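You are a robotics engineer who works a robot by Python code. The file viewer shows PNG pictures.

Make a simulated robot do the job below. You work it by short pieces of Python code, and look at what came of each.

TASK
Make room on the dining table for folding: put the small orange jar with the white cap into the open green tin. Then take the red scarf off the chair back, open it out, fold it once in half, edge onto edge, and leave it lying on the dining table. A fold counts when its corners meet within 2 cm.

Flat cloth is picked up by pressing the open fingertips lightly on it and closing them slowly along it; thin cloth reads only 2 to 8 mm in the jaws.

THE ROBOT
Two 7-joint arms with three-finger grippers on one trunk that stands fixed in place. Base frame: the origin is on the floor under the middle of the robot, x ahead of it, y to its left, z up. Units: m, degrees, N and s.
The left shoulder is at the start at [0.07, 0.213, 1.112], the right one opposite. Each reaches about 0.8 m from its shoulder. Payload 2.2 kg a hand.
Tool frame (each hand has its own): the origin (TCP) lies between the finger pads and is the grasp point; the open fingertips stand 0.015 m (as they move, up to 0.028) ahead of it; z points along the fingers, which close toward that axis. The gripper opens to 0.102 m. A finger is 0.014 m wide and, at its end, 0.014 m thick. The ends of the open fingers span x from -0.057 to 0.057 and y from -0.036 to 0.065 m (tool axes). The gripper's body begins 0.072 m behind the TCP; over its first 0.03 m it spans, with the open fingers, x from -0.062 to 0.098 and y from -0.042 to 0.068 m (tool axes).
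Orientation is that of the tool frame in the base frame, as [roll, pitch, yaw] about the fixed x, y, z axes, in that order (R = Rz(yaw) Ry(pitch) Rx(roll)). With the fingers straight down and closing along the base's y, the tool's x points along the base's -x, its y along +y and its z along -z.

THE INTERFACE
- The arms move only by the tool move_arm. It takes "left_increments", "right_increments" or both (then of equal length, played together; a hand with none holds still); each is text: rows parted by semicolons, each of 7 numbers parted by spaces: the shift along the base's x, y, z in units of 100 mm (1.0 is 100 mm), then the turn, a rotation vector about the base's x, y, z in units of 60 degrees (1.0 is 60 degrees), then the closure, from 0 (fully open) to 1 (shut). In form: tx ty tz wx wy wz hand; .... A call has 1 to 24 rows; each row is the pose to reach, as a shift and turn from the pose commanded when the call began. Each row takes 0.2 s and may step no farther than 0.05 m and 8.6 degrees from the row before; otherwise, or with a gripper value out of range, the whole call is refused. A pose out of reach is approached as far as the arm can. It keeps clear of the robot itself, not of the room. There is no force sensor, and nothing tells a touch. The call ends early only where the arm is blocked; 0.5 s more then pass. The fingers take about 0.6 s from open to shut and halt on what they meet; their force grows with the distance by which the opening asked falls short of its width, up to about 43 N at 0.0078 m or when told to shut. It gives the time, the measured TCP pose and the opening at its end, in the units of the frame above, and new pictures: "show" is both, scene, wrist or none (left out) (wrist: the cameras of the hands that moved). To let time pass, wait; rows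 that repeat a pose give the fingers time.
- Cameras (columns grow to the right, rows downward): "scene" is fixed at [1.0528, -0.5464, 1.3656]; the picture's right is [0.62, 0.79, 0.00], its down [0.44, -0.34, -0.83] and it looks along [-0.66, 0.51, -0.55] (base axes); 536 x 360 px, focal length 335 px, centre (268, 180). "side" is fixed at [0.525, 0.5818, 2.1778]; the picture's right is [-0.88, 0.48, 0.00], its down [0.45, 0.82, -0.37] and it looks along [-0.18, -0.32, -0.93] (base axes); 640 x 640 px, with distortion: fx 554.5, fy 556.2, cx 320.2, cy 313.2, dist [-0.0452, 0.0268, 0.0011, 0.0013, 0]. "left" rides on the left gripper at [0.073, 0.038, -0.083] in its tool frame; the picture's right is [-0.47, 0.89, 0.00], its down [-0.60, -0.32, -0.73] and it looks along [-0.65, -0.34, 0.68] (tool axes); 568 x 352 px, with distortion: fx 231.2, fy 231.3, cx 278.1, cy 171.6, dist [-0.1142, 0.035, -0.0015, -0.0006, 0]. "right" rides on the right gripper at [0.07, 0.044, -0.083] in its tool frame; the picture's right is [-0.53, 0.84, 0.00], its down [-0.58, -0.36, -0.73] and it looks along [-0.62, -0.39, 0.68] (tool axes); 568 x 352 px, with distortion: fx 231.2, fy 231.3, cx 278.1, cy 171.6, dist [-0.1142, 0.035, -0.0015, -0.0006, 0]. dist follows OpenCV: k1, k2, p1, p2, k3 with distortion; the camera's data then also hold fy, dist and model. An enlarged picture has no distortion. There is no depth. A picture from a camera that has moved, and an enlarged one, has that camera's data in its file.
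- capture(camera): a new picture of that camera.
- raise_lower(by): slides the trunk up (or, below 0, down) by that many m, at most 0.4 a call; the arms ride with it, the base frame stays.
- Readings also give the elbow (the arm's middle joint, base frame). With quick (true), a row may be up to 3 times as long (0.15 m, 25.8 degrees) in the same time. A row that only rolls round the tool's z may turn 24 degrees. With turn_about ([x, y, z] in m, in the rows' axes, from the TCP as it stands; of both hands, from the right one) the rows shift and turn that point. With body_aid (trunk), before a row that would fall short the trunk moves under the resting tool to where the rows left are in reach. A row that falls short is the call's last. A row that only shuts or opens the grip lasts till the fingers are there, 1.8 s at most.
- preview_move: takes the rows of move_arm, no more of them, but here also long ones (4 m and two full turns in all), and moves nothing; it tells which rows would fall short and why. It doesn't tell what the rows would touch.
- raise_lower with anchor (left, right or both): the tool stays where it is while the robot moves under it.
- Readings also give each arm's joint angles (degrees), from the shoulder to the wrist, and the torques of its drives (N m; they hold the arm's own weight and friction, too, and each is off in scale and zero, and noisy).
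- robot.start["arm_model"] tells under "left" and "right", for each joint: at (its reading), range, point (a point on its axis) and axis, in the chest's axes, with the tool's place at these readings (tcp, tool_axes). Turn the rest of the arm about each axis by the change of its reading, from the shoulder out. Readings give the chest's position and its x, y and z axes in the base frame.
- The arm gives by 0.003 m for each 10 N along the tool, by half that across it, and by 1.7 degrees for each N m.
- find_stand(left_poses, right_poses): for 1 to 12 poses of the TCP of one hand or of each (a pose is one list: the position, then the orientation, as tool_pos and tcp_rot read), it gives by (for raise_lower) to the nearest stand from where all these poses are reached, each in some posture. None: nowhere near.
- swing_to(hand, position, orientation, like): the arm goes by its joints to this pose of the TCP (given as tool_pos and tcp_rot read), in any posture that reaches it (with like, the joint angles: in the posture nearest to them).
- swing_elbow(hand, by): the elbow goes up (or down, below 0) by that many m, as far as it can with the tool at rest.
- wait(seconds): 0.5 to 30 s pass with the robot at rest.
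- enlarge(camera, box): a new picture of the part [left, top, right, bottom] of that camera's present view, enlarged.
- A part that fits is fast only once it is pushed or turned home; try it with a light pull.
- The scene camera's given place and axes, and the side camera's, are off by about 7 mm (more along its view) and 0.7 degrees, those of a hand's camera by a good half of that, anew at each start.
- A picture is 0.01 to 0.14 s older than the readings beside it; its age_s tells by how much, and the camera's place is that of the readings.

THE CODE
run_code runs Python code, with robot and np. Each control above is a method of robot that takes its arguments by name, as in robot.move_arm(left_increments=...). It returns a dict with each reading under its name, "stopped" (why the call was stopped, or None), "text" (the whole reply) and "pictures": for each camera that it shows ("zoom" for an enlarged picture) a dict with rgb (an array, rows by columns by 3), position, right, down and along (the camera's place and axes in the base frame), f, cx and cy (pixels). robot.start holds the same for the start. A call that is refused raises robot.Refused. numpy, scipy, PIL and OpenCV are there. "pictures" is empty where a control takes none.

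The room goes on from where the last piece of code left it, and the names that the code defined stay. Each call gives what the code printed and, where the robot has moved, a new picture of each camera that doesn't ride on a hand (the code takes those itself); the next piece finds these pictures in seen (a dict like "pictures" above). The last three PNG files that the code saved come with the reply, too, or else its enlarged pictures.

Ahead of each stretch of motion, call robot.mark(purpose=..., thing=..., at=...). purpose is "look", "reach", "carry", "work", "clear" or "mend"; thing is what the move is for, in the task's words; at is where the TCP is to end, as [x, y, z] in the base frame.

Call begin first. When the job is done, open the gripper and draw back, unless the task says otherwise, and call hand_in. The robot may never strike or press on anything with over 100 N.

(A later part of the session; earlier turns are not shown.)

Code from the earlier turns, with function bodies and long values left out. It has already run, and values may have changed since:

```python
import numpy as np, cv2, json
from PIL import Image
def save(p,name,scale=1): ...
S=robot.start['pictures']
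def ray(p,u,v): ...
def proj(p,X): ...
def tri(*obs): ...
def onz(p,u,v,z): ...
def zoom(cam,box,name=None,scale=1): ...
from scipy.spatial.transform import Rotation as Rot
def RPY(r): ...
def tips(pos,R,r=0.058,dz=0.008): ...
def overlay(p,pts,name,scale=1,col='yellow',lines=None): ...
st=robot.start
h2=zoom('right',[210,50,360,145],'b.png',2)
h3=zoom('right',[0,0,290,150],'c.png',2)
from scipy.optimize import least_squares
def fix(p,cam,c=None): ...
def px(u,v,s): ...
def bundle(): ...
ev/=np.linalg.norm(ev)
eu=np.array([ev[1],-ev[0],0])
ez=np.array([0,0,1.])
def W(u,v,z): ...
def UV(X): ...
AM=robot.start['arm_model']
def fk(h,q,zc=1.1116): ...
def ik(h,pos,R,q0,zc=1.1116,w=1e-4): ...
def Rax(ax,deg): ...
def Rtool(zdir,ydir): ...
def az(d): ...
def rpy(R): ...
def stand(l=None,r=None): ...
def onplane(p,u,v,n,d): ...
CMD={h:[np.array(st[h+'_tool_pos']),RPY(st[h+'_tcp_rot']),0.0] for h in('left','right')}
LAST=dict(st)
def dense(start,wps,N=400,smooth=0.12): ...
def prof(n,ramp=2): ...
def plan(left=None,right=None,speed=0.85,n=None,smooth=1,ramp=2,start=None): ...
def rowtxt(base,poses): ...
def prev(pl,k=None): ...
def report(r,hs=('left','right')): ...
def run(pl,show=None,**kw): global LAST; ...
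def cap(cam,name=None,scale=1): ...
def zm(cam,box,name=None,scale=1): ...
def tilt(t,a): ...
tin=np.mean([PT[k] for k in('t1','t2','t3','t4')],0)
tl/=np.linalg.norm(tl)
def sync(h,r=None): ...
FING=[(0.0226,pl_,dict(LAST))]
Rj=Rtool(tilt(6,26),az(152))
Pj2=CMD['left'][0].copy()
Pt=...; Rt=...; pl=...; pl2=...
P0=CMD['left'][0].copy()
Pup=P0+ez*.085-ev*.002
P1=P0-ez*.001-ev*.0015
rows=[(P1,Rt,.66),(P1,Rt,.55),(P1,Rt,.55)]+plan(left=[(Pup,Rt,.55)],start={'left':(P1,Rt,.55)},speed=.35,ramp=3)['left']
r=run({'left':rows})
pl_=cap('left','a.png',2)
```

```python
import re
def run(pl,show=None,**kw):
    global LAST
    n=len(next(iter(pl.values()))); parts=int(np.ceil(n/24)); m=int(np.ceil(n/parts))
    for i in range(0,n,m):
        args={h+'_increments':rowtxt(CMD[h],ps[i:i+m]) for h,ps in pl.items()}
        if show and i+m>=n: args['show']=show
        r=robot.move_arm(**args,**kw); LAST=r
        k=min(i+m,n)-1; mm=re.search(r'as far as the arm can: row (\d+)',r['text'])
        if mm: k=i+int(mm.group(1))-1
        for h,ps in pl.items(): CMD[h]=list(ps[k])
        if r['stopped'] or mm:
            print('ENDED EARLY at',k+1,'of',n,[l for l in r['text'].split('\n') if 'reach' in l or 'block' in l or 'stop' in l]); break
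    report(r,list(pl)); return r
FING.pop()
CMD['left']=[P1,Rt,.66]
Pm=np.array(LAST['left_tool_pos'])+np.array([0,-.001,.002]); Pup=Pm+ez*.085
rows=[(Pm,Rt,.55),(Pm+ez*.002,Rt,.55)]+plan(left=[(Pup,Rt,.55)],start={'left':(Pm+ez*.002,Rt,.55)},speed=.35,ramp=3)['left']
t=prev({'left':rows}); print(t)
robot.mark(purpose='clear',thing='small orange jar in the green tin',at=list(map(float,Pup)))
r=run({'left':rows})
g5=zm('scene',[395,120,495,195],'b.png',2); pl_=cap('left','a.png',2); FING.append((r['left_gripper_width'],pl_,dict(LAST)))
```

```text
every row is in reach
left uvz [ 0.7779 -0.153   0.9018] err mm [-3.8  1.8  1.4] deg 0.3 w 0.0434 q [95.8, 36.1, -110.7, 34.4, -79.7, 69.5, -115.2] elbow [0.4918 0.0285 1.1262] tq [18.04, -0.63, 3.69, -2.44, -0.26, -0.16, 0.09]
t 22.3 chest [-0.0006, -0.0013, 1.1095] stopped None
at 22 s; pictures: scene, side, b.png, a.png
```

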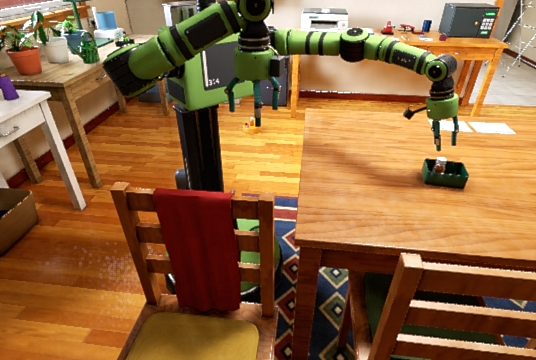

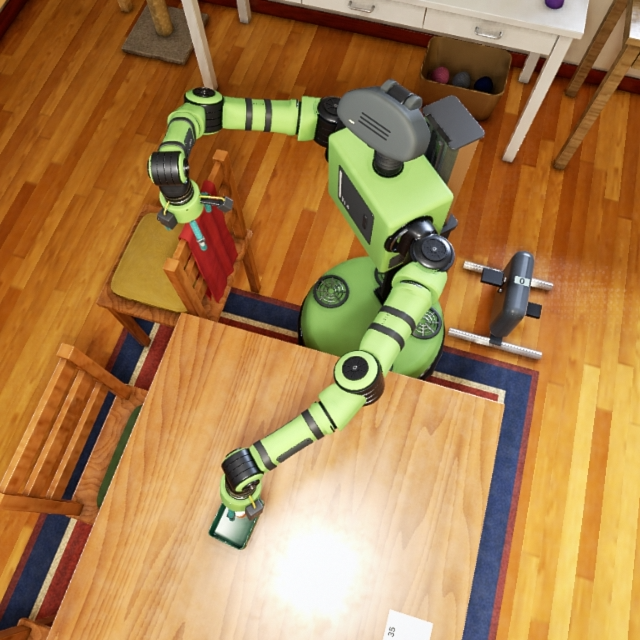

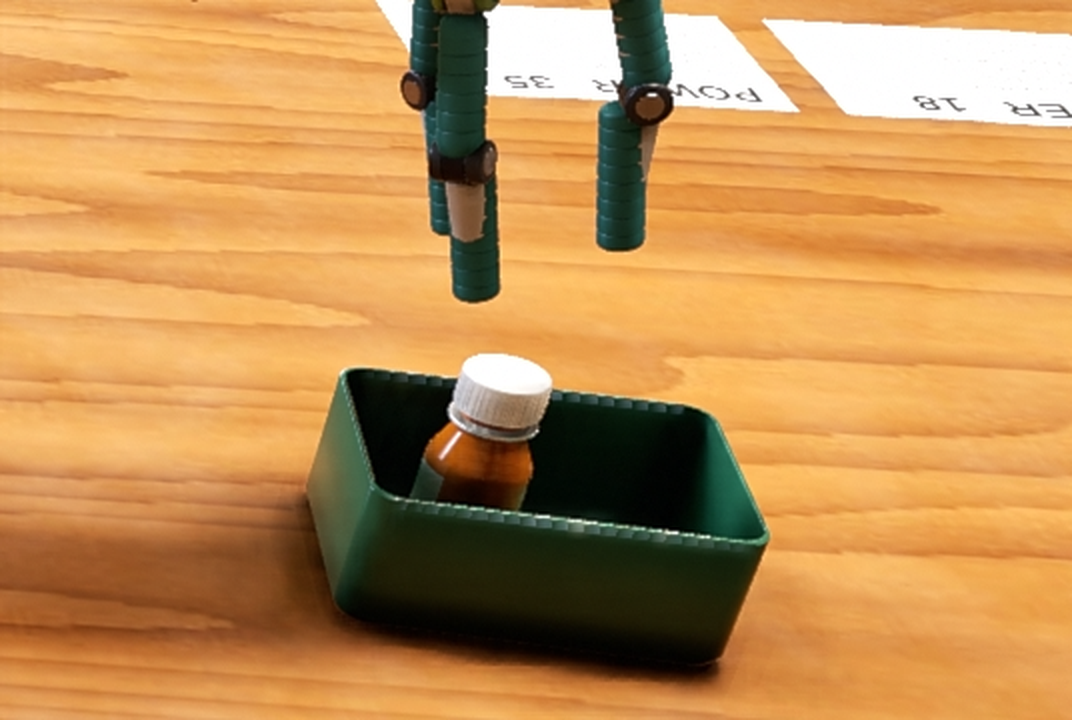

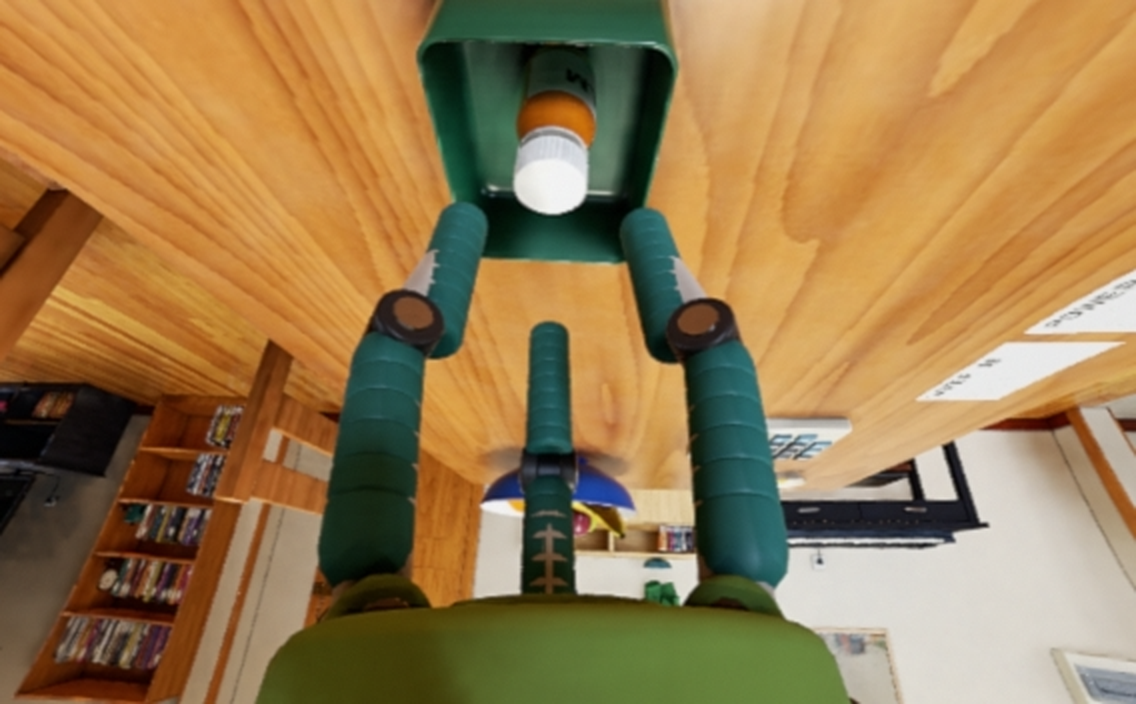

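```python
sync('left')
def clear_table(pts,rad=(0.06,0.06,0.05)):
    # least gap between upper arm / forearm and the table top slab
    S_,E_,W_=pts[1],pts[3],pts[5]; best=9
    for a,b,r0,r1 in((S_,E_,.05,.06),(E_,W_,.06,.05)):
        for s in np.linspace(0,1,15):
            u,v,z=UV(a+(b-a)*s); d=np.linalg.norm([max(0.353-u,0),max(-0.497-v,v-0.397,0),max(z-0.757,0.65-z,0)])-(r0+(r1-r0)*s); best=min(best,d)
    return best
def swivels(h,pos,R,zc,n=40,seed=0):
    rng=np.random.default_rng(seed); rg=np.array(AM[h]['range']); out=[]
    for i in range(n):
        q,e=ik(h,pos,R,rng.uniform(rg[:,0],rg[:,1]),zc)
        if e<1e-3: out.append(q)
    return out
R=Rtool(-ev,ez); Pp=W(0.105,-0.478,0.64)
for zc in (0.80,0.87,0.94,1.0):
    print('zc',zc)
    sol=swivels('left',Pp,R,zc,30)
    rows=sorted([(round(fk('left',q,zc)[2][3][2],3),UV(fk('left',q,zc)[2][3]).tolist(),round(clear_table(fk('left',q,zc)[2]),3),q.round(0).tolist()) for q in sol])
    for x in rows[::max(1,len(rows)//8)]: print('  ',x[1:])
print(stand(l=[(Pp,R)]))
k=zm('side',[290,80,490,400],'a.png',1.5)
```

```text
zc 0.8
   ([0.1507, -0.0138, 0.5243], np.float64(0.107), [6.0, -18.0, -56.0, 102.0, -24.0, -32.0, -74.0])
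   ([0.1383, -0.0112, 0.5258], np.float64(0.108), [4.0, -20.0, -54.0, 102.0, 158.0, 30.0, 101.0])
   ([0.117, -0.0075, 0.5299], np.float64(0.109), [0.0, -22.0, -52.0, 102.0, -18.0, -29.0, -88.0])
   ([0.1143, -0.0071, 0.5306], np.float64(0.109), [-0.0, -23.0, -51.0, 102.0, -17.0, -29.0, -90.0])
   ([0.26, -0.0515, 0.5456], np.float64(0.057), [29.0, -7.0, -73.0, 102.0, -34.0, -45.0, -36.0])
   ([0.3213, -0.1758, 0.7937], np.float64(-0.012), [92.0, -17.0, -123.0, 102.0, -14.0, -77.0, 34.0])
   ([0.3034, -0.1823, 0.8194], np.float64(0.02), [98.0, -21.0, -127.0, 102.0, -10.0, -79.0, 41.0])
   ([0.2967, -0.184, 0.8272], np.float64(0.03), [99.0, -22.0, -128.0, 102.0, -9.0, -79.0, 43.0])
zc 0.87
   ([0.1319, 0.0095, 0.5896], np.float64(0.123), [-0.0, -18.0, -51.0, 92.0, 153.0, 17.0, 105.0])
   ([0.1205, 0.0108, 0.5922], np.float64(0.126), [-2.0, -19.0, -50.0, 93.0, -21.0, -16.0, -84.0])
   ([0.0962, 0.0123, 0.5998], np.float64(0.132), [-6.0, -23.0, -46.0, 93.0, -5.0, -14.0, -106.0])
   ([0.0965, 0.0123, 0.5997], np.float64(0.131), [-6.0, -23.0, -46.0, 93.0, -5.0, -14.0, -106.0])
   ([0.3008, -0.1797, 0.821], np.float64(0.023), [84.0, -21.0, -132.0, 92.0, -20.0, -78.0, 41.0])
   ([0.2982, -0.1812, 0.8247], np.float64(0.027), [85.0, -22.0, -133.0, 92.0, 161.0, 78.0, -138.0])
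   ([0.2955, -0.1826, 0.8279], np.float64(0.031), [85.0, -22.0, -134.0, 92.0, -18.0, -79.0, 43.0])
zc 0.94
   ([0.1398, 0.0127, 0.6568], np.float64(0.133), [0.0, -16.0, -51.0, 79.0, -79.0, -7.0, -21.0])
   ([0.1238, 0.014, 0.6603], np.float64(0.141), [-2.0, -19.0, -47.0, 79.0, -72.0, -3.0, -33.0])
   ([0.1125, 0.0143, 0.6635], np.float64(0.147), [-4.0, -20.0, -44.0, 79.0, 1.0, -1.0, -108.0])
   ([0.1132, 0.0143, 0.6633], np.float64(0.146), [-4.0, -20.0, -44.0, 79.0, -11.0, -1.0, -96.0])
   ([0.1155, 0.0142, 0.6626], np.float64(0.145), [-4.0, -20.0, -45.0, 79.0, 140.0, 1.0, 114.0])
   ([0.1107, 0.0142, 0.6641], np.float64(0.148), [-5.0, -21.0, -44.0, 79.0, -152.0, 1.0, 44.0])
   ([0.1115, 0.0142, 0.6638], np.float64(0.147), [-5.0, -21.0, -44.0, 79.0, -163.0, 1.0, 55.0])
   ([0.1058, 0.0142, 0.6657], np.float64(0.15), [-5.0, -22.0, -43.0, 79.0, 63.0, -2.0, -172.0])
   ([0.1058, 0.0142, 0.6657], np.float64(0.15), [-5.0, -22.0, -43.0, 79.0, 63.0, -2.0, -172.0])
   ([0.1063, 0.0142, 0.6656], np.float64(0.15), [-5.0, -21.0, -43.0, 79.0, -119.0, 2.0, 10.0])
   ([0.2783, -0.0505, 0.69], np.float64(0.015), [33.0, -5.0, -91.0, 79.0, 117.0, 43.0, -172.0])
   ([0.279, -0.0514, 0.6908], np.float64(0.014), [33.0, -5.0, -91.0, 79.0, -62.0, -43.0, 8.0])
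   ([0.2858, -0.1672, 0.8302], np.float64(0.039), [71.0, -22.0, -138.0, 79.0, 152.0, 75.0, -137.0])
   ([0.2846, -0.1682, 0.8317], np.float64(0.041), [71.0, -22.0, -138.0, 79.0, -28.0, -75.0, 44.0])
   ([0.2821, -0.1703, 0.8351], np.float64(0.045), [72.0, -23.0, -139.0, 79.0, -27.0, -76.0, 45.0])
zc 1.0
   ([0.1553, -0.0006, 0.7184], np.float64(0.132), [5.0, -16.0, -53.0, 64.0, -141.0, -15.0, 46.0])
   ([0.164, -0.0022, 0.7177], np.float64(0.125), [6.0, -15.0, -56.0, 64.0, 48.0, 16.0, -140.0])
   ([0.169, -0.0034, 0.7176], np.float64(0.121), [7.0, -14.0, -57.0, 64.0, -127.0, -17.0, 37.0])
   ([0.1799, -0.0063, 0.7177], np.float64(0.112), [10.0, -13.0, -61.0, 64.0, -119.0, -19.0, 33.0])
   ([0.1959, -0.0119, 0.7192], np.float64(0.097), [13.0, -11.0, -67.0, 64.0, 72.0, 23.0, -152.0])
   ([0.1416, 0.0011, 0.7203], np.float64(0.142), [2.0, -18.0, -48.0, 64.0, 22.0, 13.0, -121.0])
   ([0.1394, 0.0012, 0.7207], np.float64(0.144), [2.0, -18.0, -48.0, 64.0, -161.0, -13.0, 61.0])
   ([0.1284, 0.0017, 0.7232], np.float64(0.152), [-0.0, -20.0, -44.0, 64.0, 2.0, 12.0, -106.0])
   ([0.1289, 0.0017, 0.7231], np.float64(0.152), [-0.0, -20.0, -44.0, 64.0, 3.0, 12.0, -107.0])
   ([0.1114, 0.0009, 0.7285], np.float64(0.164), [-3.0, -23.0, -38.0, 64.0, 156.0, -13.0, 93.0])
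   ([0.2571, -0.0557, 0.7476], np.float64(0.036), [32.0, -8.0, -95.0, 64.0, -76.0, -43.0, 27.0])
   ([0.2771, -0.1098, 0.7973], np.float64(0.026), [48.0, -14.0, -122.0, 64.0, -54.0, -60.0, 37.0])
   ([0.2652, -0.1441, 0.8354], np.float64(0.058), [58.0, -22.0, -139.0, 64.0, 142.0, 69.0, -133.0])
   ([0.2642, -0.1452, 0.8368], np.float64(0.059), [58.0, -22.0, -140.0, 64.0, -38.0, -69.0, 47.0])
   ([0.2637, -0.1459, 0.8376], np.float64(0.06), [58.0, -22.0, -140.0, 64.0, -37.0, -70.0, 47.0])
by: -0.2
at 22 s; pictures: scene, side, a.png
```

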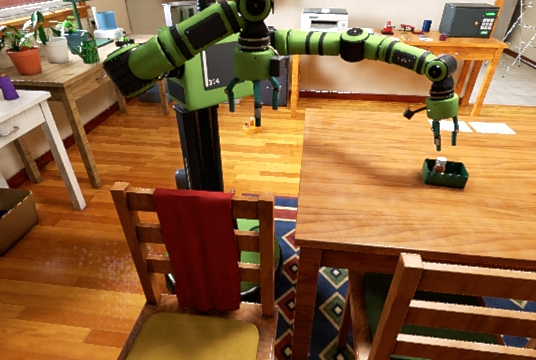

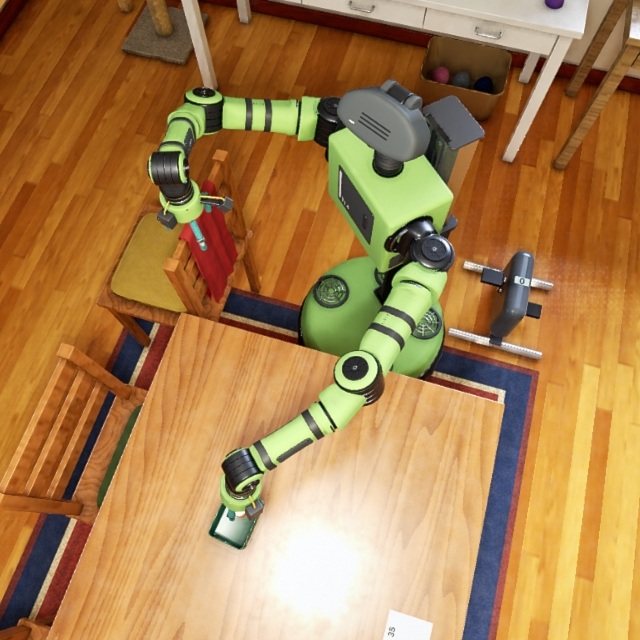

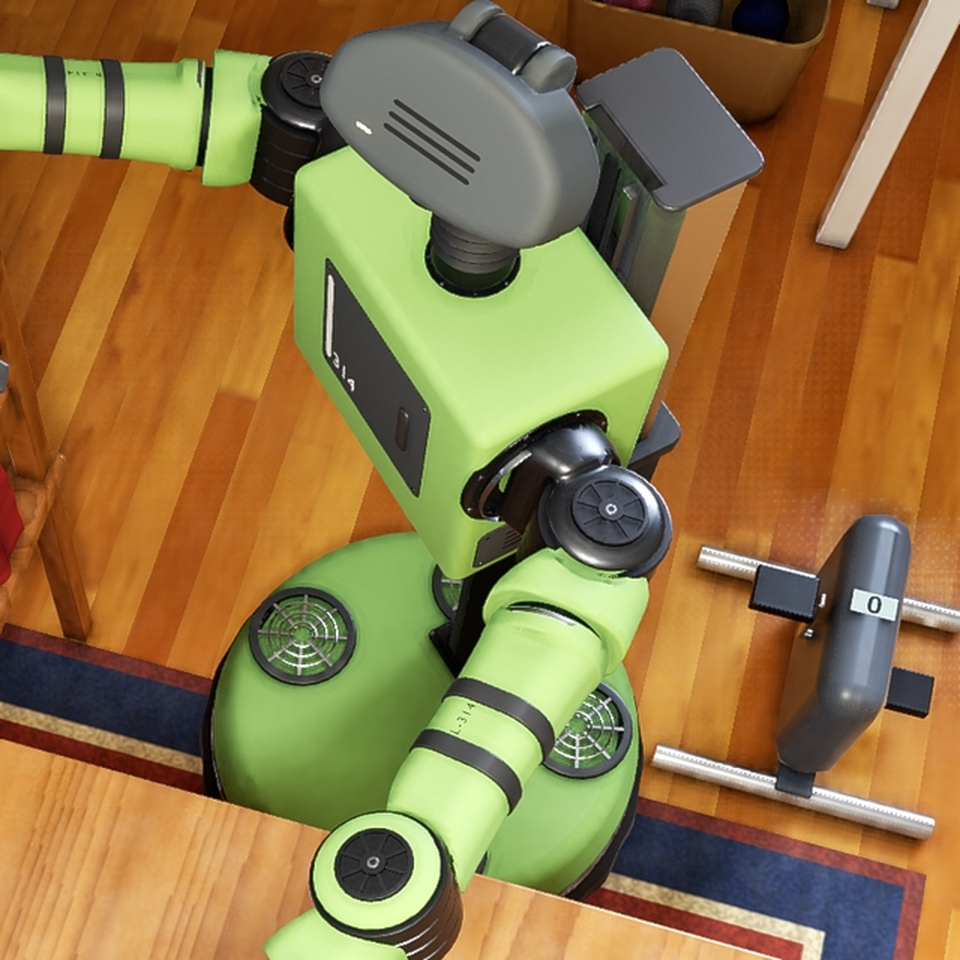

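```python
q3=fix(h3,'right'); q2=fix(h2,'right')
for nm,uv in [('post',(10,272)),('post',(85,375))]: print(nm,UV(onplane(q3,*px(*uv,2),ez,0.8995)))
for uv in [(513,437),(684,474),(638,609),(479,579)]: print('near post top',UV(onplane(q2,*px(*uv,2),ez,0.8995)))
for uv in [(68,293),(103,343),(200,231),(300,189),(385,153),(459,121),(515,93)]: print('far',UV(onplane(q3,*px(*uv,2),eu,-0.060)))
for uv in [(490,455),(478,513),(500,297),(502,200),(508,97)]: print('near',UV(onplane(q2,*px(*uv,2),eu,0.263)))
k1=zm('side',[185,140,275,260],'a.png',1.5); k2=zm('scene',[105,170,285,330],'b.png',2)
ims=[np.array(Image.fromarray(p['rgb'][70:200,140:420]).resize((1120,520),Image.LANCZOS)) for w,p,_ in FING]
save(np.vstack(ims),'c.png'); print([f[0] for f in FING])
```

```text
post [-0.0615 -0.5038  0.8995]
post [-0.0597 -0.5348  0.8995]
near post top [ 0.2646 -0.5036  0.8995]
near post top [ 0.2974 -0.5041  0.8995]
near post top [ 0.2976 -0.5359  0.8995]
near post top [ 0.2651 -0.5358  0.8995]
far [-0.06   -0.5132  0.8888]
far [-0.06   -0.5294  0.8878]
far [-0.06   -0.5122  0.8323]
far [-0.06   -0.5127  0.778 ]
far [-0.06   -0.5131  0.7197]
far [-0.06   -0.5133  0.6558]
far [-0.06   -0.5119  0.5957]
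near [ 0.263  -0.5168  0.8854]
near [ 0.263  -0.5278  0.8891]
near [ 0.263  -0.5091  0.8361]
near [ 0.263  -0.5082  0.7912]
near [ 0.263  -0.5024  0.7458]
[0.0226, 0.0696, 0.0434]
at 22 s; pictures: a.png, b.png, c.png
```

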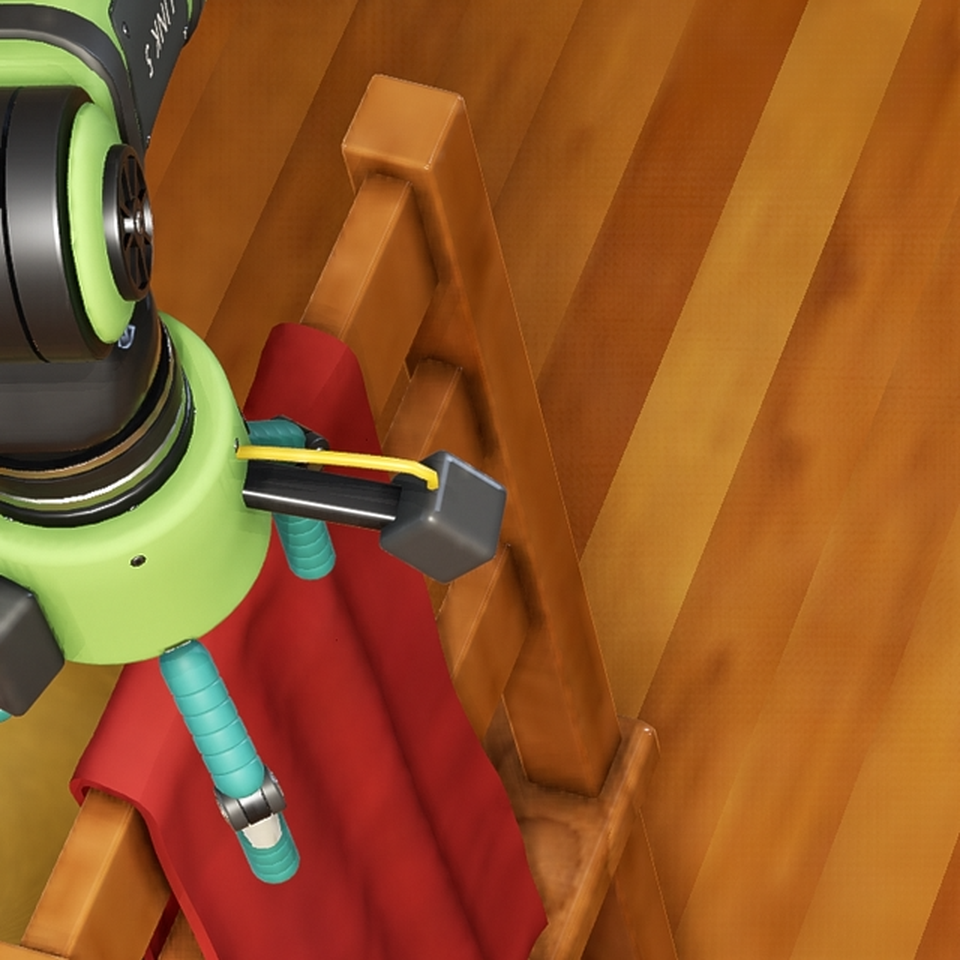

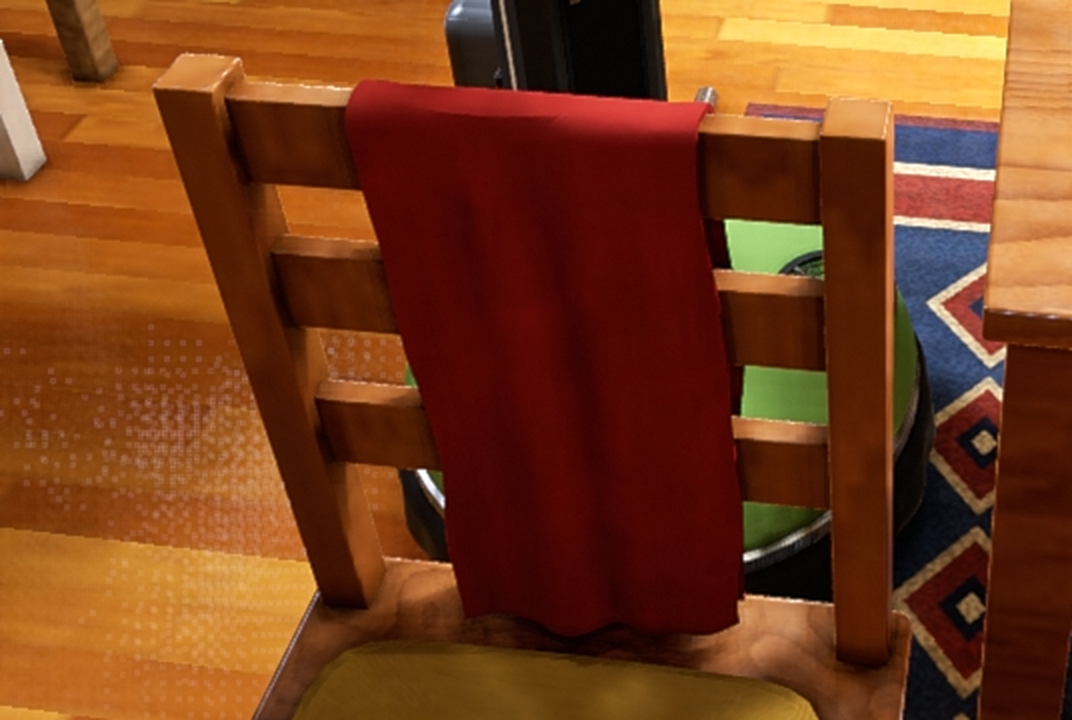

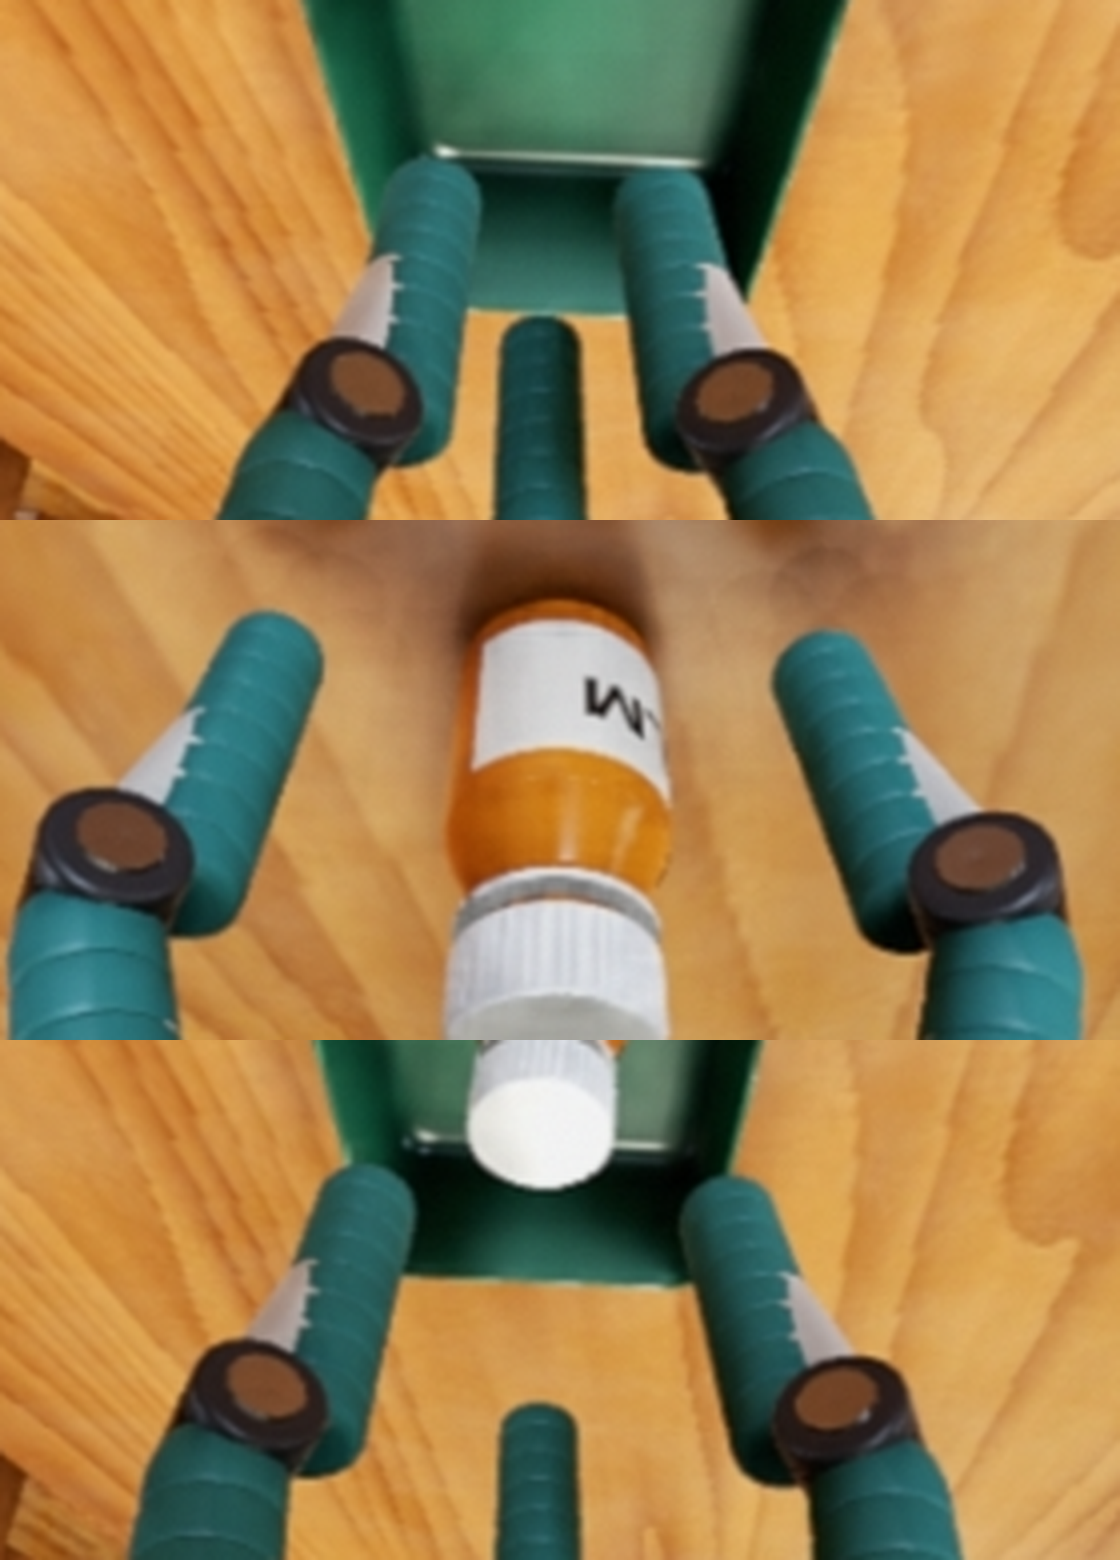

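```python
def totool(p,r,h):
    R=RPY(r[h+'_tcp_rot']); q=dict(p); q['position']=R.T@(np.array(p['position'])-np.array(r[h+'_tool_pos']))
    for k in('right','down','along'): q[k]=R.T@np.array(p[k])
    return q
cl=totool(fix(S['left'],'left'),st,'left')
dat={0.1:[px(225,297,2),px(879,315,2)]}
for w,a,b in[(0.0696,(121,315),(981,335)),(0.0434,(269,340),(836,356)),(0.0226,(366,383),(733,391))]:
    dat[w]=[tuple(np.array(px(*a,4))+(140,70)),tuple(np.array(px(*b,4))+(140,70))]
res=[]
for w,(a,b) in dat.items():
    o=[]
    for uv,ang,sg in((a,330,1),(b,90,-1)):
        rad=az(ang); n=az(ang+90)*sg; X=onplane(cl,*uv,n,0.0085); o.append((X@rad,X[2]))
    print(w,np.round(o,4).tolist(),np.mean(o,0).round(4)); res.append((w,*np.mean(o,0)))
res=np.array(res)
s=least_squares(lambda x:np.hypot(res[:,1]-x[0],res[:,2]-x[1])-x[2],[.03,-.07,.05]); print(s.x,s.fun)
```

```text
0.1 [[0.0634, -0.0347], [0.0633, -0.0349]] [ 0.0634 -0.0348]
0.0696 [[0.0484, -0.0259], [0.0488, -0.0257]] [ 0.0486 -0.0258]
0.0434 [[0.0357, -0.0218], [0.0361, -0.0223]] [ 0.0359 -0.022 ]
0.0226 [[0.0257, -0.0223], [0.0257, -0.0221]] [ 0.0257 -0.0222]
[ 0.02979219 -0.07205136  0.05012078] [ 4.97069047e-05 -1.93856165e-04  2.53654410e-04 -1.09505149e-04]
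at 22 s; pictures: none, as the robot has not moved
```

```python
def wid(g): return 0.1015*(1-g)-0.0015 if g>0.3 else 0.1*(1-g)
def tipz(w): return -0.022+np.sqrt(0.05**2-(0.0145+0.489*w-0.030)**2)
def boxd(p,lo,hi): return np.linalg.norm(np.maximum(np.maximum(np.array(lo)-p,p-np.array(hi)),0))
def clears(pts,zc):
    S_,E_,W_=pts[1],pts[3],pts[5]; o={'chair':9,'table':9,'chest':9}
    for j,(a,b,r0,r1) in enumerate(((S_,E_,.05,.06),(E_,W_,.06,.05))):
        for s in np.linspace(0,1,12):
            X=a+(b-a)*s; p=UV(X); r=r0+(r1-r0)*s
            o['chair']=min(o['chair'],boxd(p,(-.096,-.54,0),(.30,-.5,.9))-r)
            o['table']=min(o['table'],boxd(p,(.353,-.497,.65),(2,.397,.757))-r)
            if j or s>.5: o['chest']=min(o['chest'],boxd(X,(-.06,-.125,zc-.17),(.14,.125,zc+.1))-r)
    return {k:round(float(v),3) for k,v in o.items()}
def track(h,poses,q0,zc,show=2):
    q=np.array(q0,float)
    for i,(p,R,g) in enumerate(poses):
        q,e=ik(h,p,R,q,zc,w=3e-4); pts=fk(h,q,zc)[2]
        if i%show==0 or i==len(poses)-1: print(i+1,UV(p).round(3),q.round(0),'e',round(e,4),'elb',UV(pts[3]).round(3),clears(pts,zc))
    return q
sync('right')
def uz(a): return eu*np.cos(np.radians(a))+ez*np.sin(np.radians(a))
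Rp=Rtool(-ev,uz(-30))
def Rpit(a,R0=None): return Rax(eu,a)@(Rp if R0 is None else R0)   # a>0: pitch down from -v
print(Rpit(90)[:,2].round(2))
wps=[(W(0.175,-0.385,0.90),Rpit(60),.2),(W(0.125,-0.40,0.72),Rpit(25),.3),(W(0.105,-0.445,0.632),Rp,.35)]
pl=plan(right=wps); print(len(pl['right']),prev(pl))
q=track('right',pl['right'],LAST['right_joint angles'],1.11)
print(stand(r=[(W(0.105,-0.445,0.632),Rp),(W(0.105,-0.48,0.632),Rp)]))
```

```text
[ 0. -0. -1.]
15 right hand would fall short: row 12, 13, 14, 15 (row 12: joint 3, 6 at its end (1 is at the shoulder); short by 0.03 m and 8.0 degrees; another posture of the arm reaches the last pose; with body_aid the robot looks for a place from which the rows are in reach)
1 [ 0.238 -0.426  1.066] [  99.   32.  -70.   94.  -82.  114. -114.] e 0.0 elb [-0.009 -0.484  1.162] {'chair': 0.202, 'table': 0.467, 'chest': 0.123}
3 [ 0.212 -0.404  1.004] [ 94.  36. -75. 115. -90. 111. -97.] e 0.0 elb [-0.026 -0.493  1.138] {'chair': 0.178, 'table': 0.428, 'chest': 0.131}
5 [ 0.183 -0.388  0.928] [  88.   35.  -85.  130. -107.  112.  -76.] e 0.0 elb [-0.019 -0.492  1.103] {'chair': 0.143, 'table': 0.353, 'chest': 0.129}
7 [ 0.162 -0.384  0.851] [  84.   28. -106.  133. -126.  115.  -60.] e 0.0 elb [ 0.012 -0.479  1.071] {'chair': 0.113, 'table': 0.272, 'chest': 0.101}
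9 [ 0.14  -0.39   0.773] [  81.   15. -131.  125. -137.  115.  -43.] e 0.0 elb [ 0.064 -0.446  1.043] {'chair': 0.091, 'table': 0.206, 'chest': 0.07}
11 [ 0.122 -0.404  0.707] [  72.    3. -147.  107. -138.  115.  -31.] e 0.0018 elb [ 0.098 -0.396  0.992] {'chair': 0.079, 'table': 0.182, 'chest': 0.064}
13 [ 0.109 -0.429  0.654] [  56.    4. -147.   80. -151.  115.  -39.] e 0.0211 elb [ 0.063 -0.37   0.919] {'chair': 0.072, 'table': 0.181, 'chest': 0.052}
15 [ 0.105 -0.445  0.632] [  45.    2. -147.   60. -159.  115.  -43.] e 0.0133 elb [ 0.042 -0.334  0.878] {'chair': 0.106, 'table': 0.192, 'chest': 0.037}
by: -0.1
at 22 s; pictures: scene, side
```

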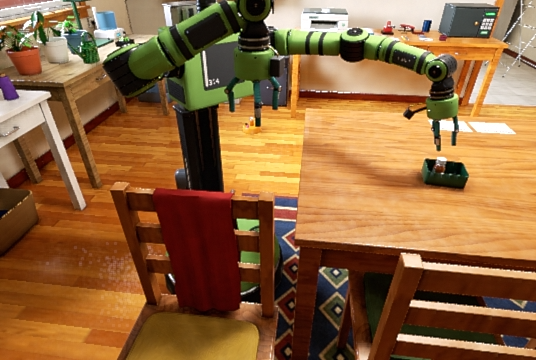

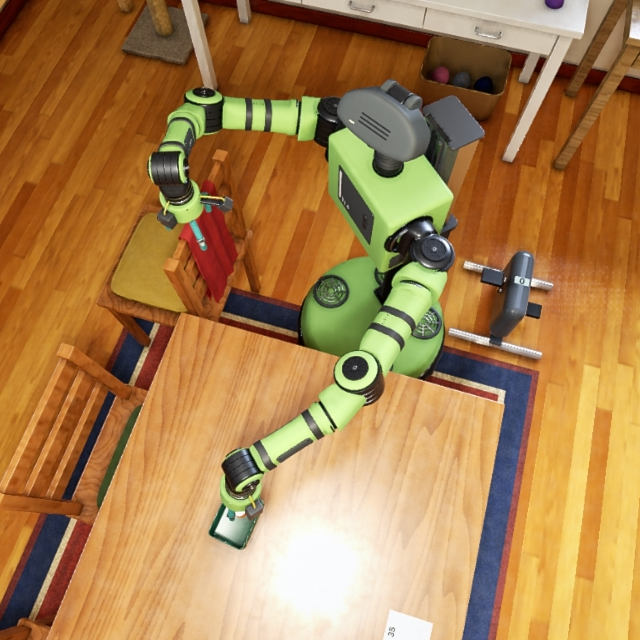

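```python
for zc in (1.11,1.03,0.95):
  for vv in (-0.445,-0.48):
    print('zc',zc,'v',vv)
    sol=swivels('right',W(0.105,vv,0.632),Rp,zc,40)
    sol=[q for q in sol if q[5]>0]
    rows=sorted([(q[2].round(0),q.round(0).tolist(),fk('right',q,zc)[2][3].round(3).tolist(),clears(fk('right',q,zc)[2],zc)) for q in sol],key=lambda x:x[0])
    for x in rows[::max(1,len(rows)//7)]: print('  ',x[1:])
```

```text
zc 1.11 v -0.445
   ([25.0, 17.0, -101.0, 65.0, 145.0, 115.0, -72.0], [0.19, -0.273, 0.839], {'chair': 0.112, 'table': 0.199, 'chest': 0.065})
   ([-7.0, 3.0, -34.0, 65.0, 83.0, 81.0, -87.0], [0.059, -0.215, 0.807], {'chair': 0.218, 'table': 0.199, 'chest': 0.034})
   ([-7.0, 3.0, -33.0, 65.0, 82.0, 81.0, -87.0], [0.057, -0.213, 0.807], {'chair': 0.218, 'table': 0.199, 'chest': 0.032})
   ([-12.0, -23.0, 12.0, 65.0, 32.0, 57.0, -70.0], [0.04, -0.101, 0.83], {'chair': 0.218, 'table': 0.199, 'chest': -0.038})
   ([-12.0, -23.0, 12.0, 65.0, 32.0, 57.0, -70.0], [0.04, -0.101, 0.83], {'chair': 0.218, 'table': 0.199, 'chest': -0.038})
   ([-12.0, -23.0, 12.0, 65.0, 32.0, 57.0, -70.0], [0.04, -0.101, 0.83], {'chair': 0.218, 'table': 0.199, 'chest': -0.038})
   ([-12.0, -23.0, 12.0, 65.0, 32.0, 57.0, -70.0], [0.04, -0.101, 0.83], {'chair': 0.218, 'table': 0.199, 'chest': -0.038})
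zc 1.11 v -0.48
   ([47.0, 6.0, -147.0, 63.0, -162.0, 114.0, -43.0], [0.276, -0.227, 0.888], {'chair': 0.084, 'table': 0.199, 'chest': 0.049})
   ([47.0, 7.0, -145.0, 63.0, -164.0, 115.0, -45.0], [0.273, -0.231, 0.886], {'chair': 0.083, 'table': 0.199, 'chest': 0.051})
   ([36.0, 16.0, -117.0, 63.0, 164.0, 115.0, -62.0], [0.232, -0.273, 0.861], {'chair': 0.083, 'table': 0.199, 'chest': 0.067})
   ([-4.0, 4.0, -30.0, 63.0, 83.0, 77.0, -86.0], [0.072, -0.222, 0.807], {'chair': 0.183, 'table': 0.199, 'chest': 0.037})
   ([-7.0, -23.0, 18.0, 63.0, 28.0, 53.0, -68.0], [0.062, -0.106, 0.827], {'chair': 0.183, 'table': 0.199, 'chest': -0.034})
   ([-7.0, -23.0, 19.0, 63.0, 27.0, 53.0, -68.0], [0.063, -0.104, 0.828], {'chair': 0.183, 'table': 0.199, 'chest': -0.035})
   ([-7.0, -23.0, 19.0, 63.0, 27.0, 53.0, -68.0], [0.063, -0.104, 0.828], {'chair': 0.183, 'table': 0.199, 'chest': -0.035})
zc 1.03 v -0.445
   ([15.0, 27.0, -80.0, 91.0, 122.0, 115.0, -96.0], [0.15, -0.323, 0.759], {'chair': 0.107, 'table': 0.199, 'chest': 0.093})
   ([-6.0, 17.0, -48.0, 91.0, 98.0, 93.0, -104.0], [0.059, -0.28, 0.735], {'chair': 0.203, 'table': 0.199, 'chest': 0.069})
   ([-22.0, -17.0, -5.0, 91.0, 55.0, 53.0, -95.0], [-0.012, -0.121, 0.753], {'chair': 0.218, 'table': 0.199, 'chest': -0.026})
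   ([-23.0, -23.0, 1.0, 91.0, 46.0, 48.0, -89.0], [-0.01, -0.096, 0.762], {'chair': 0.218, 'table': 0.199, 'chest': -0.043})
   ([-23.0, -23.0, 1.0, 91.0, 46.0, 48.0, -89.0], [-0.01, -0.096, 0.762], {'chair': 0.218, 'table': 0.199, 'chest': -0.043})
zc 1.03 v -0.48
   ([23.0, 30.0, -86.0, 89.0, 131.0, 115.0, -91.0], [0.179, -0.339, 0.777], {'chair': 0.074, 'table': 0.199, 'chest': 0.102})
   ([-3.0, 19.0, -45.0, 89.0, 101.0, 89.0, -104.0], [0.073, -0.292, 0.737], {'chair': 0.182, 'table': 0.199, 'chest': 0.076})
   ([-18.0, -17.0, -0.0, 89.0, 55.0, 48.0, -95.0], [0.008, -0.125, 0.747], {'chair': 0.183, 'table': 0.199, 'chest': -0.023})
   ([-18.0, -23.0, 6.0, 89.0, 45.0, 43.0, -89.0], [0.012, -0.098, 0.756], {'chair': 0.183, 'table': 0.199, 'chest': -0.041})
   ([-18.0, -23.0, 6.0, 89.0, 46.0, 43.0, -89.0], [0.012, -0.099, 0.756], {'chair': 0.183, 'table': 0.199, 'chest': -0.04})
zc 0.95 v -0.445
   ([12.0, 31.0, -70.0, 110.0, 113.0, 115.0, -114.0], [0.134, -0.345, 0.685], {'chair': 0.109, 'table': 0.199, 'chest': 0.1})
   ([-26.0, -11.0, -16.0, 110.0, 72.0, 56.0, -117.0], [-0.033, -0.149, 0.672], {'chair': 0.218, 'table': 0.199, 'chest': -0.008})
   ([-28.0, -23.0, -7.0, 110.0, 59.0, 44.0, -110.0], [-0.035, -0.093, 0.693], {'chair': 0.218, 'table': 0.199, 'chest': -0.045})
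zc 0.95 v -0.48
   ([18.0, 35.0, -74.0, 109.0, 122.0, 115.0, -110.0], [0.159, -0.365, 0.703], {'chair': 0.078, 'table': 0.199, 'chest': 0.115})
   ([-22.0, -12.0, -9.0, 109.0, 74.0, 50.0, -118.0], [-0.014, -0.145, 0.667], {'chair': 0.183, 'table': 0.199, 'chest': -0.011})
   ([-23.0, -23.0, -1.0, 109.0, 62.0, 39.0, -112.0], [-0.012, -0.095, 0.683], {'chair': 0.183, 'table': 0.199, 'chest': -0.043})
at 22 s; pictures: none, as the robot has not moved
```

```python
def family(h,pos,R,zc,q0,step=4,n=60):
    # follow the elbow's swivel both ways from q0, within the joint limits
    rg=np.array(AM[h]['range']); q,e=ik(h,pos,R,q0,zc,w=1e-5); out=[]
    if e>1e-3: return None,e
    def J(q):
        p,Rq,_=fk(h,q,zc); M=[]
        for i in range(7):
            d=np.zeros(7); d[i]=.01; p2,R2,_=fk(h,q+d,zc); M.append(np.r_[p2-p,.2*Rot.from_matrix(R2@Rq.T).as_rotvec()])
        return np.array(M).T
    ends=[]
    for sg in(1,-1):
        qq=q.copy(); nv0=None
        for k in range(n):
            nv=np.linalg.svd(J(qq))[2][-1]
            nv=nv*(np.sign(nv@nv0) if nv0 is not None else sg*np.sign(nv[2])); nv0=nv
            q2=qq+step*nv
            if (q2<rg[:,0]).any() or (q2>rg[:,1]).any(): break
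            qq,_=ik(h,pos,R,q2,zc,w=1e-5)
        ends.append(qq.round(0))
    return ends,e
for zc in (1.11,1.13,1.15,1.165):
    for vv,pit in((-0.48,0),(-0.46,0),(-0.44,0),(-0.44,10)):
        print(zc,vv,pit,family('right',W(0.105,vv,0.632),Rpit(pit),zc,[45,5,-140,55,-155,105,-43],step=2))
```

```text
1.11 -0.48 0 ([array([  47.,    6., -145.,   63., -164.,  114.,  -45.]), array([  47.,    6., -146.,   63., -162.,  114.,  -44.])], np.float64(7.541322680128709e-07))
1.11 -0.46 0 (None, np.float64(0.006483914250777465))
1.11 -0.44 0 (None, np.float64(0.015501375259533972))
1.11 -0.44 10 ([array([  52.,    5., -147.,   78., -155.,  115.,  -40.]), array([  52.,    5., -147.,   78., -155.,  115.,  -40.])], np.float64(0.00011882809254898204))
1.13 -0.48 0 ([array([  43.,    4., -146.,   54., -163.,  110.,  -44.]), array([  43.,    4., -146.,   54., -163.,  110.,  -44.])], np.float64(2.095483259265502e-08))
1.13 -0.46 0 ([array([  42.,    3., -145.,   55., -164.,  113.,  -45.]), array([  42.,    3., -146.,   55., -163.,  113.,  -44.])], np.float64(1.39263416416736e-10))
1.13 -0.44 0 ([array([  41.,    1., -147.,   56., -161.,  115.,  -43.]), array([  41.,    1., -147.,   56., -161.,  115.,  -43.])], np.float64(1.7195955325804496e-06))
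1.13 -0.44 10 ([array([  47.,    7., -142.,   71., -163.,  113.,  -44.]), array([  48.,    5., -146.,   71., -158.,  112.,  -41.])], np.float64(3.582616182413026e-10))
1.15 -0.48 0 ([array([  38.,    1., -146.,   43., -163.,  105.,  -45.]), array([  38.,    1., -146.,   43., -163.,  105.,  -45.])], np.float64(5.433987272073104e-07))
1.15 -0.46 0 ([array([  37.,   -0., -146.,   44., -163.,  107.,  -45.]), array([  37.,   -0., -146.,   44., -163.,  107.,  -45.])], np.float64(5.2630393467305925e-09))
1.15 -0.44 0 ([array([  36.,   -1., -146.,   45., -163.,  110.,  -45.]), array([  36.,   -1., -146.,   45., -163.,  110.,  -45.])], np.float64(4.625772579263009e-10))
1.15 -0.44 10 ([array([  43.,    5., -143.,   63., -163.,  109.,  -44.]), array([  45.,    3., -146.,   63., -159.,  109.,  -42.])], np.float64(3.373480803761484e-10))
1.165 -0.48 0 ([array([  32.,   -2., -147.,   30., -164.,   98.,  -47.]), array([  32.,   -2., -147.,   30., -164.,   98.,  -47.])], np.float64(3.2402989048064815e-07))
1.165 -0.46 0 ([array([  32.,   -3., -147.,   32., -164.,  101.,  -46.]), array([  32.,   -3., -147.,   32., -164.,  101.,  -46.])], np.float64(1.7309548878026224e-09))
1.165 -0.44 0 ([array([  31.,   -4., -147.,   34., -163.,  104.,  -46.]), array([  31.,   -4., -147.,   34., -163.,  104.,  -46.])], np.float64(3.0659830375420226e-08))
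1.165 -0.44 10 ([array([  40.,    3., -142.,   57., -163.,  106.,  -45.]), array([  42.,    1., -146.,   57., -159.,  105.,  -43.])], np.float64(4.2855369957504483e-10))
at 22 s; pictures: none, as the robot has not moved
```

```python
Rp=Rtool(-ev,-ez)            # level, single finger below, pair above
def frad(w): return 0.007+0.495*w
def pinch_pose(w,p,u,vface,zc_):
    # TCP such that the upper edges of the pair's tips touch the plane v=vface at height zc_
    R=Rpit(p); n=-R[:,1]; return W(u,vface,zc_)-R[:,2]*(tipz(w)-0.001)-n*(0.5*frad(w)+0.006),R
for p in (30,35,40):
    P,R=pinch_pose(.07,p,0.105,-0.490,0.635)
    pl=plan(right=[(W(0.175,-0.405,0.90),Rax(eu,72)@Rtool(-ev,uz(-65)),.15),(W(0.12,-0.42,0.73),Rpit(p+12),.3),(P,R,.3)])
    print(p,len(pl['right']),prev(pl))
    q=track('right',pl['right'],LAST['right_joint angles'],1.11,show=4)
```

```text
30 15 every row is in reach
1 [ 0.239 -0.428  1.065] [  99.   32.  -70.   93.  -81.  114. -117.] e 0.0 elb [-0.008 -0.484  1.161] {'chair': 0.201, 'table': 0.465, 'chest': 0.123}
5 [ 0.184 -0.406  0.927] [  86.   41.  -81.  124. -101.  106. -116.] e 0.0 elb [-0.049 -0.499  1.099] {'chair': 0.139, 'table': 0.362, 'chest': 0.139}
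9 [ 0.14  -0.408  0.8  ] [  76.   36. -107.  131. -136.  109. -117.] e 0.0 elb [-0.034 -0.487  1.039] {'chair': 0.077, 'table': 0.249, 'chest': 0.113}
13 [ 0.109 -0.442  0.661] [  61.   25. -130.  106. -162.  106. -113.] e 0.0 elb [-0.008 -0.446  0.959] {'chair': 0.02, 'table': 0.195, 'chest': 0.104}
15 [ 0.105 -0.456  0.623] [  57.   21. -134.   94. -164.  102. -110.] e 0.0 elb [ 0.001 -0.428  0.938] {'chair': 0.021, 'table': 0.198, 'chest': 0.093}
35 14 every row is in reach
1 [ 0.238 -0.428  1.065] [  99.   32.  -70.   93.  -81.  114. -117.] e 0.0 elb [-0.008 -0.484  1.161] {'chair': 0.201, 'table': 0.465, 'chest': 0.123}
5 [ 0.182 -0.406  0.922] [  86.   41.  -82.  125. -102.  106. -116.] e 0.0 elb [-0.05  -0.499  1.097] {'chair': 0.137, 'table': 0.357, 'chest': 0.14}
9 [ 0.134 -0.411  0.78 ] [  74.   37. -110.  130. -139.  106. -119.] e 0.0 elb [-0.041 -0.487  1.031] {'chair': 0.069, 'table': 0.241, 'chest': 0.109}
13 [ 0.106 -0.45   0.639] [  60.   27. -129.  102. -164.  101. -115.] e 0.0 elb [-0.018 -0.446  0.953] {'chair': 0.016, 'table': 0.197, 'chest': 0.106}
14 [ 0.105 -0.456  0.626] [  59.   25. -131.   98. -164.   99. -113.] e 0.0 elb [-0.012 -0.44   0.947] {'chair': 0.016, 'table': 0.198, 'chest': 0.102}
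40 14 every row is in reach
1 [ 0.239 -0.428  1.066] [  99.   32.  -70.   93.  -81.  114. -117.] e 0.0 elb [-0.008 -0.484  1.162] {'chair': 0.201, 'table': 0.466, 'chest': 0.123}
5 [ 0.185 -0.406  0.929] [  87.   41.  -81.  124. -100.  107. -116.] e 0.0 elb [-0.048 -0.499  1.1  ] {'chair': 0.14, 'table': 0.363, 'chest': 0.139}
9 [ 0.134 -0.411  0.78 ] [  74.   40. -108.  130. -137.  103. -122.] e 0.0 elb [-0.053 -0.49   1.033] {'chair': 0.07, 'table': 0.247, 'chest': 0.117}
13 [ 0.106 -0.45   0.642] [  60.   31. -125.  106. -164.   97. -119.] e 0.0 elb [-0.035 -0.455  0.959] {'chair': 0.014, 'table': 0.198, 'chest': 0.115}
14 [ 0.105 -0.455  0.63 ] [  59.   29. -128.  102. -164.   96. -117.] e 0.0 elb [-0.029 -0.45   0.954] {'chair': 0.014, 'table': 0.198, 'chest': 0.111}
at 22 s; pictures: scene, side
```

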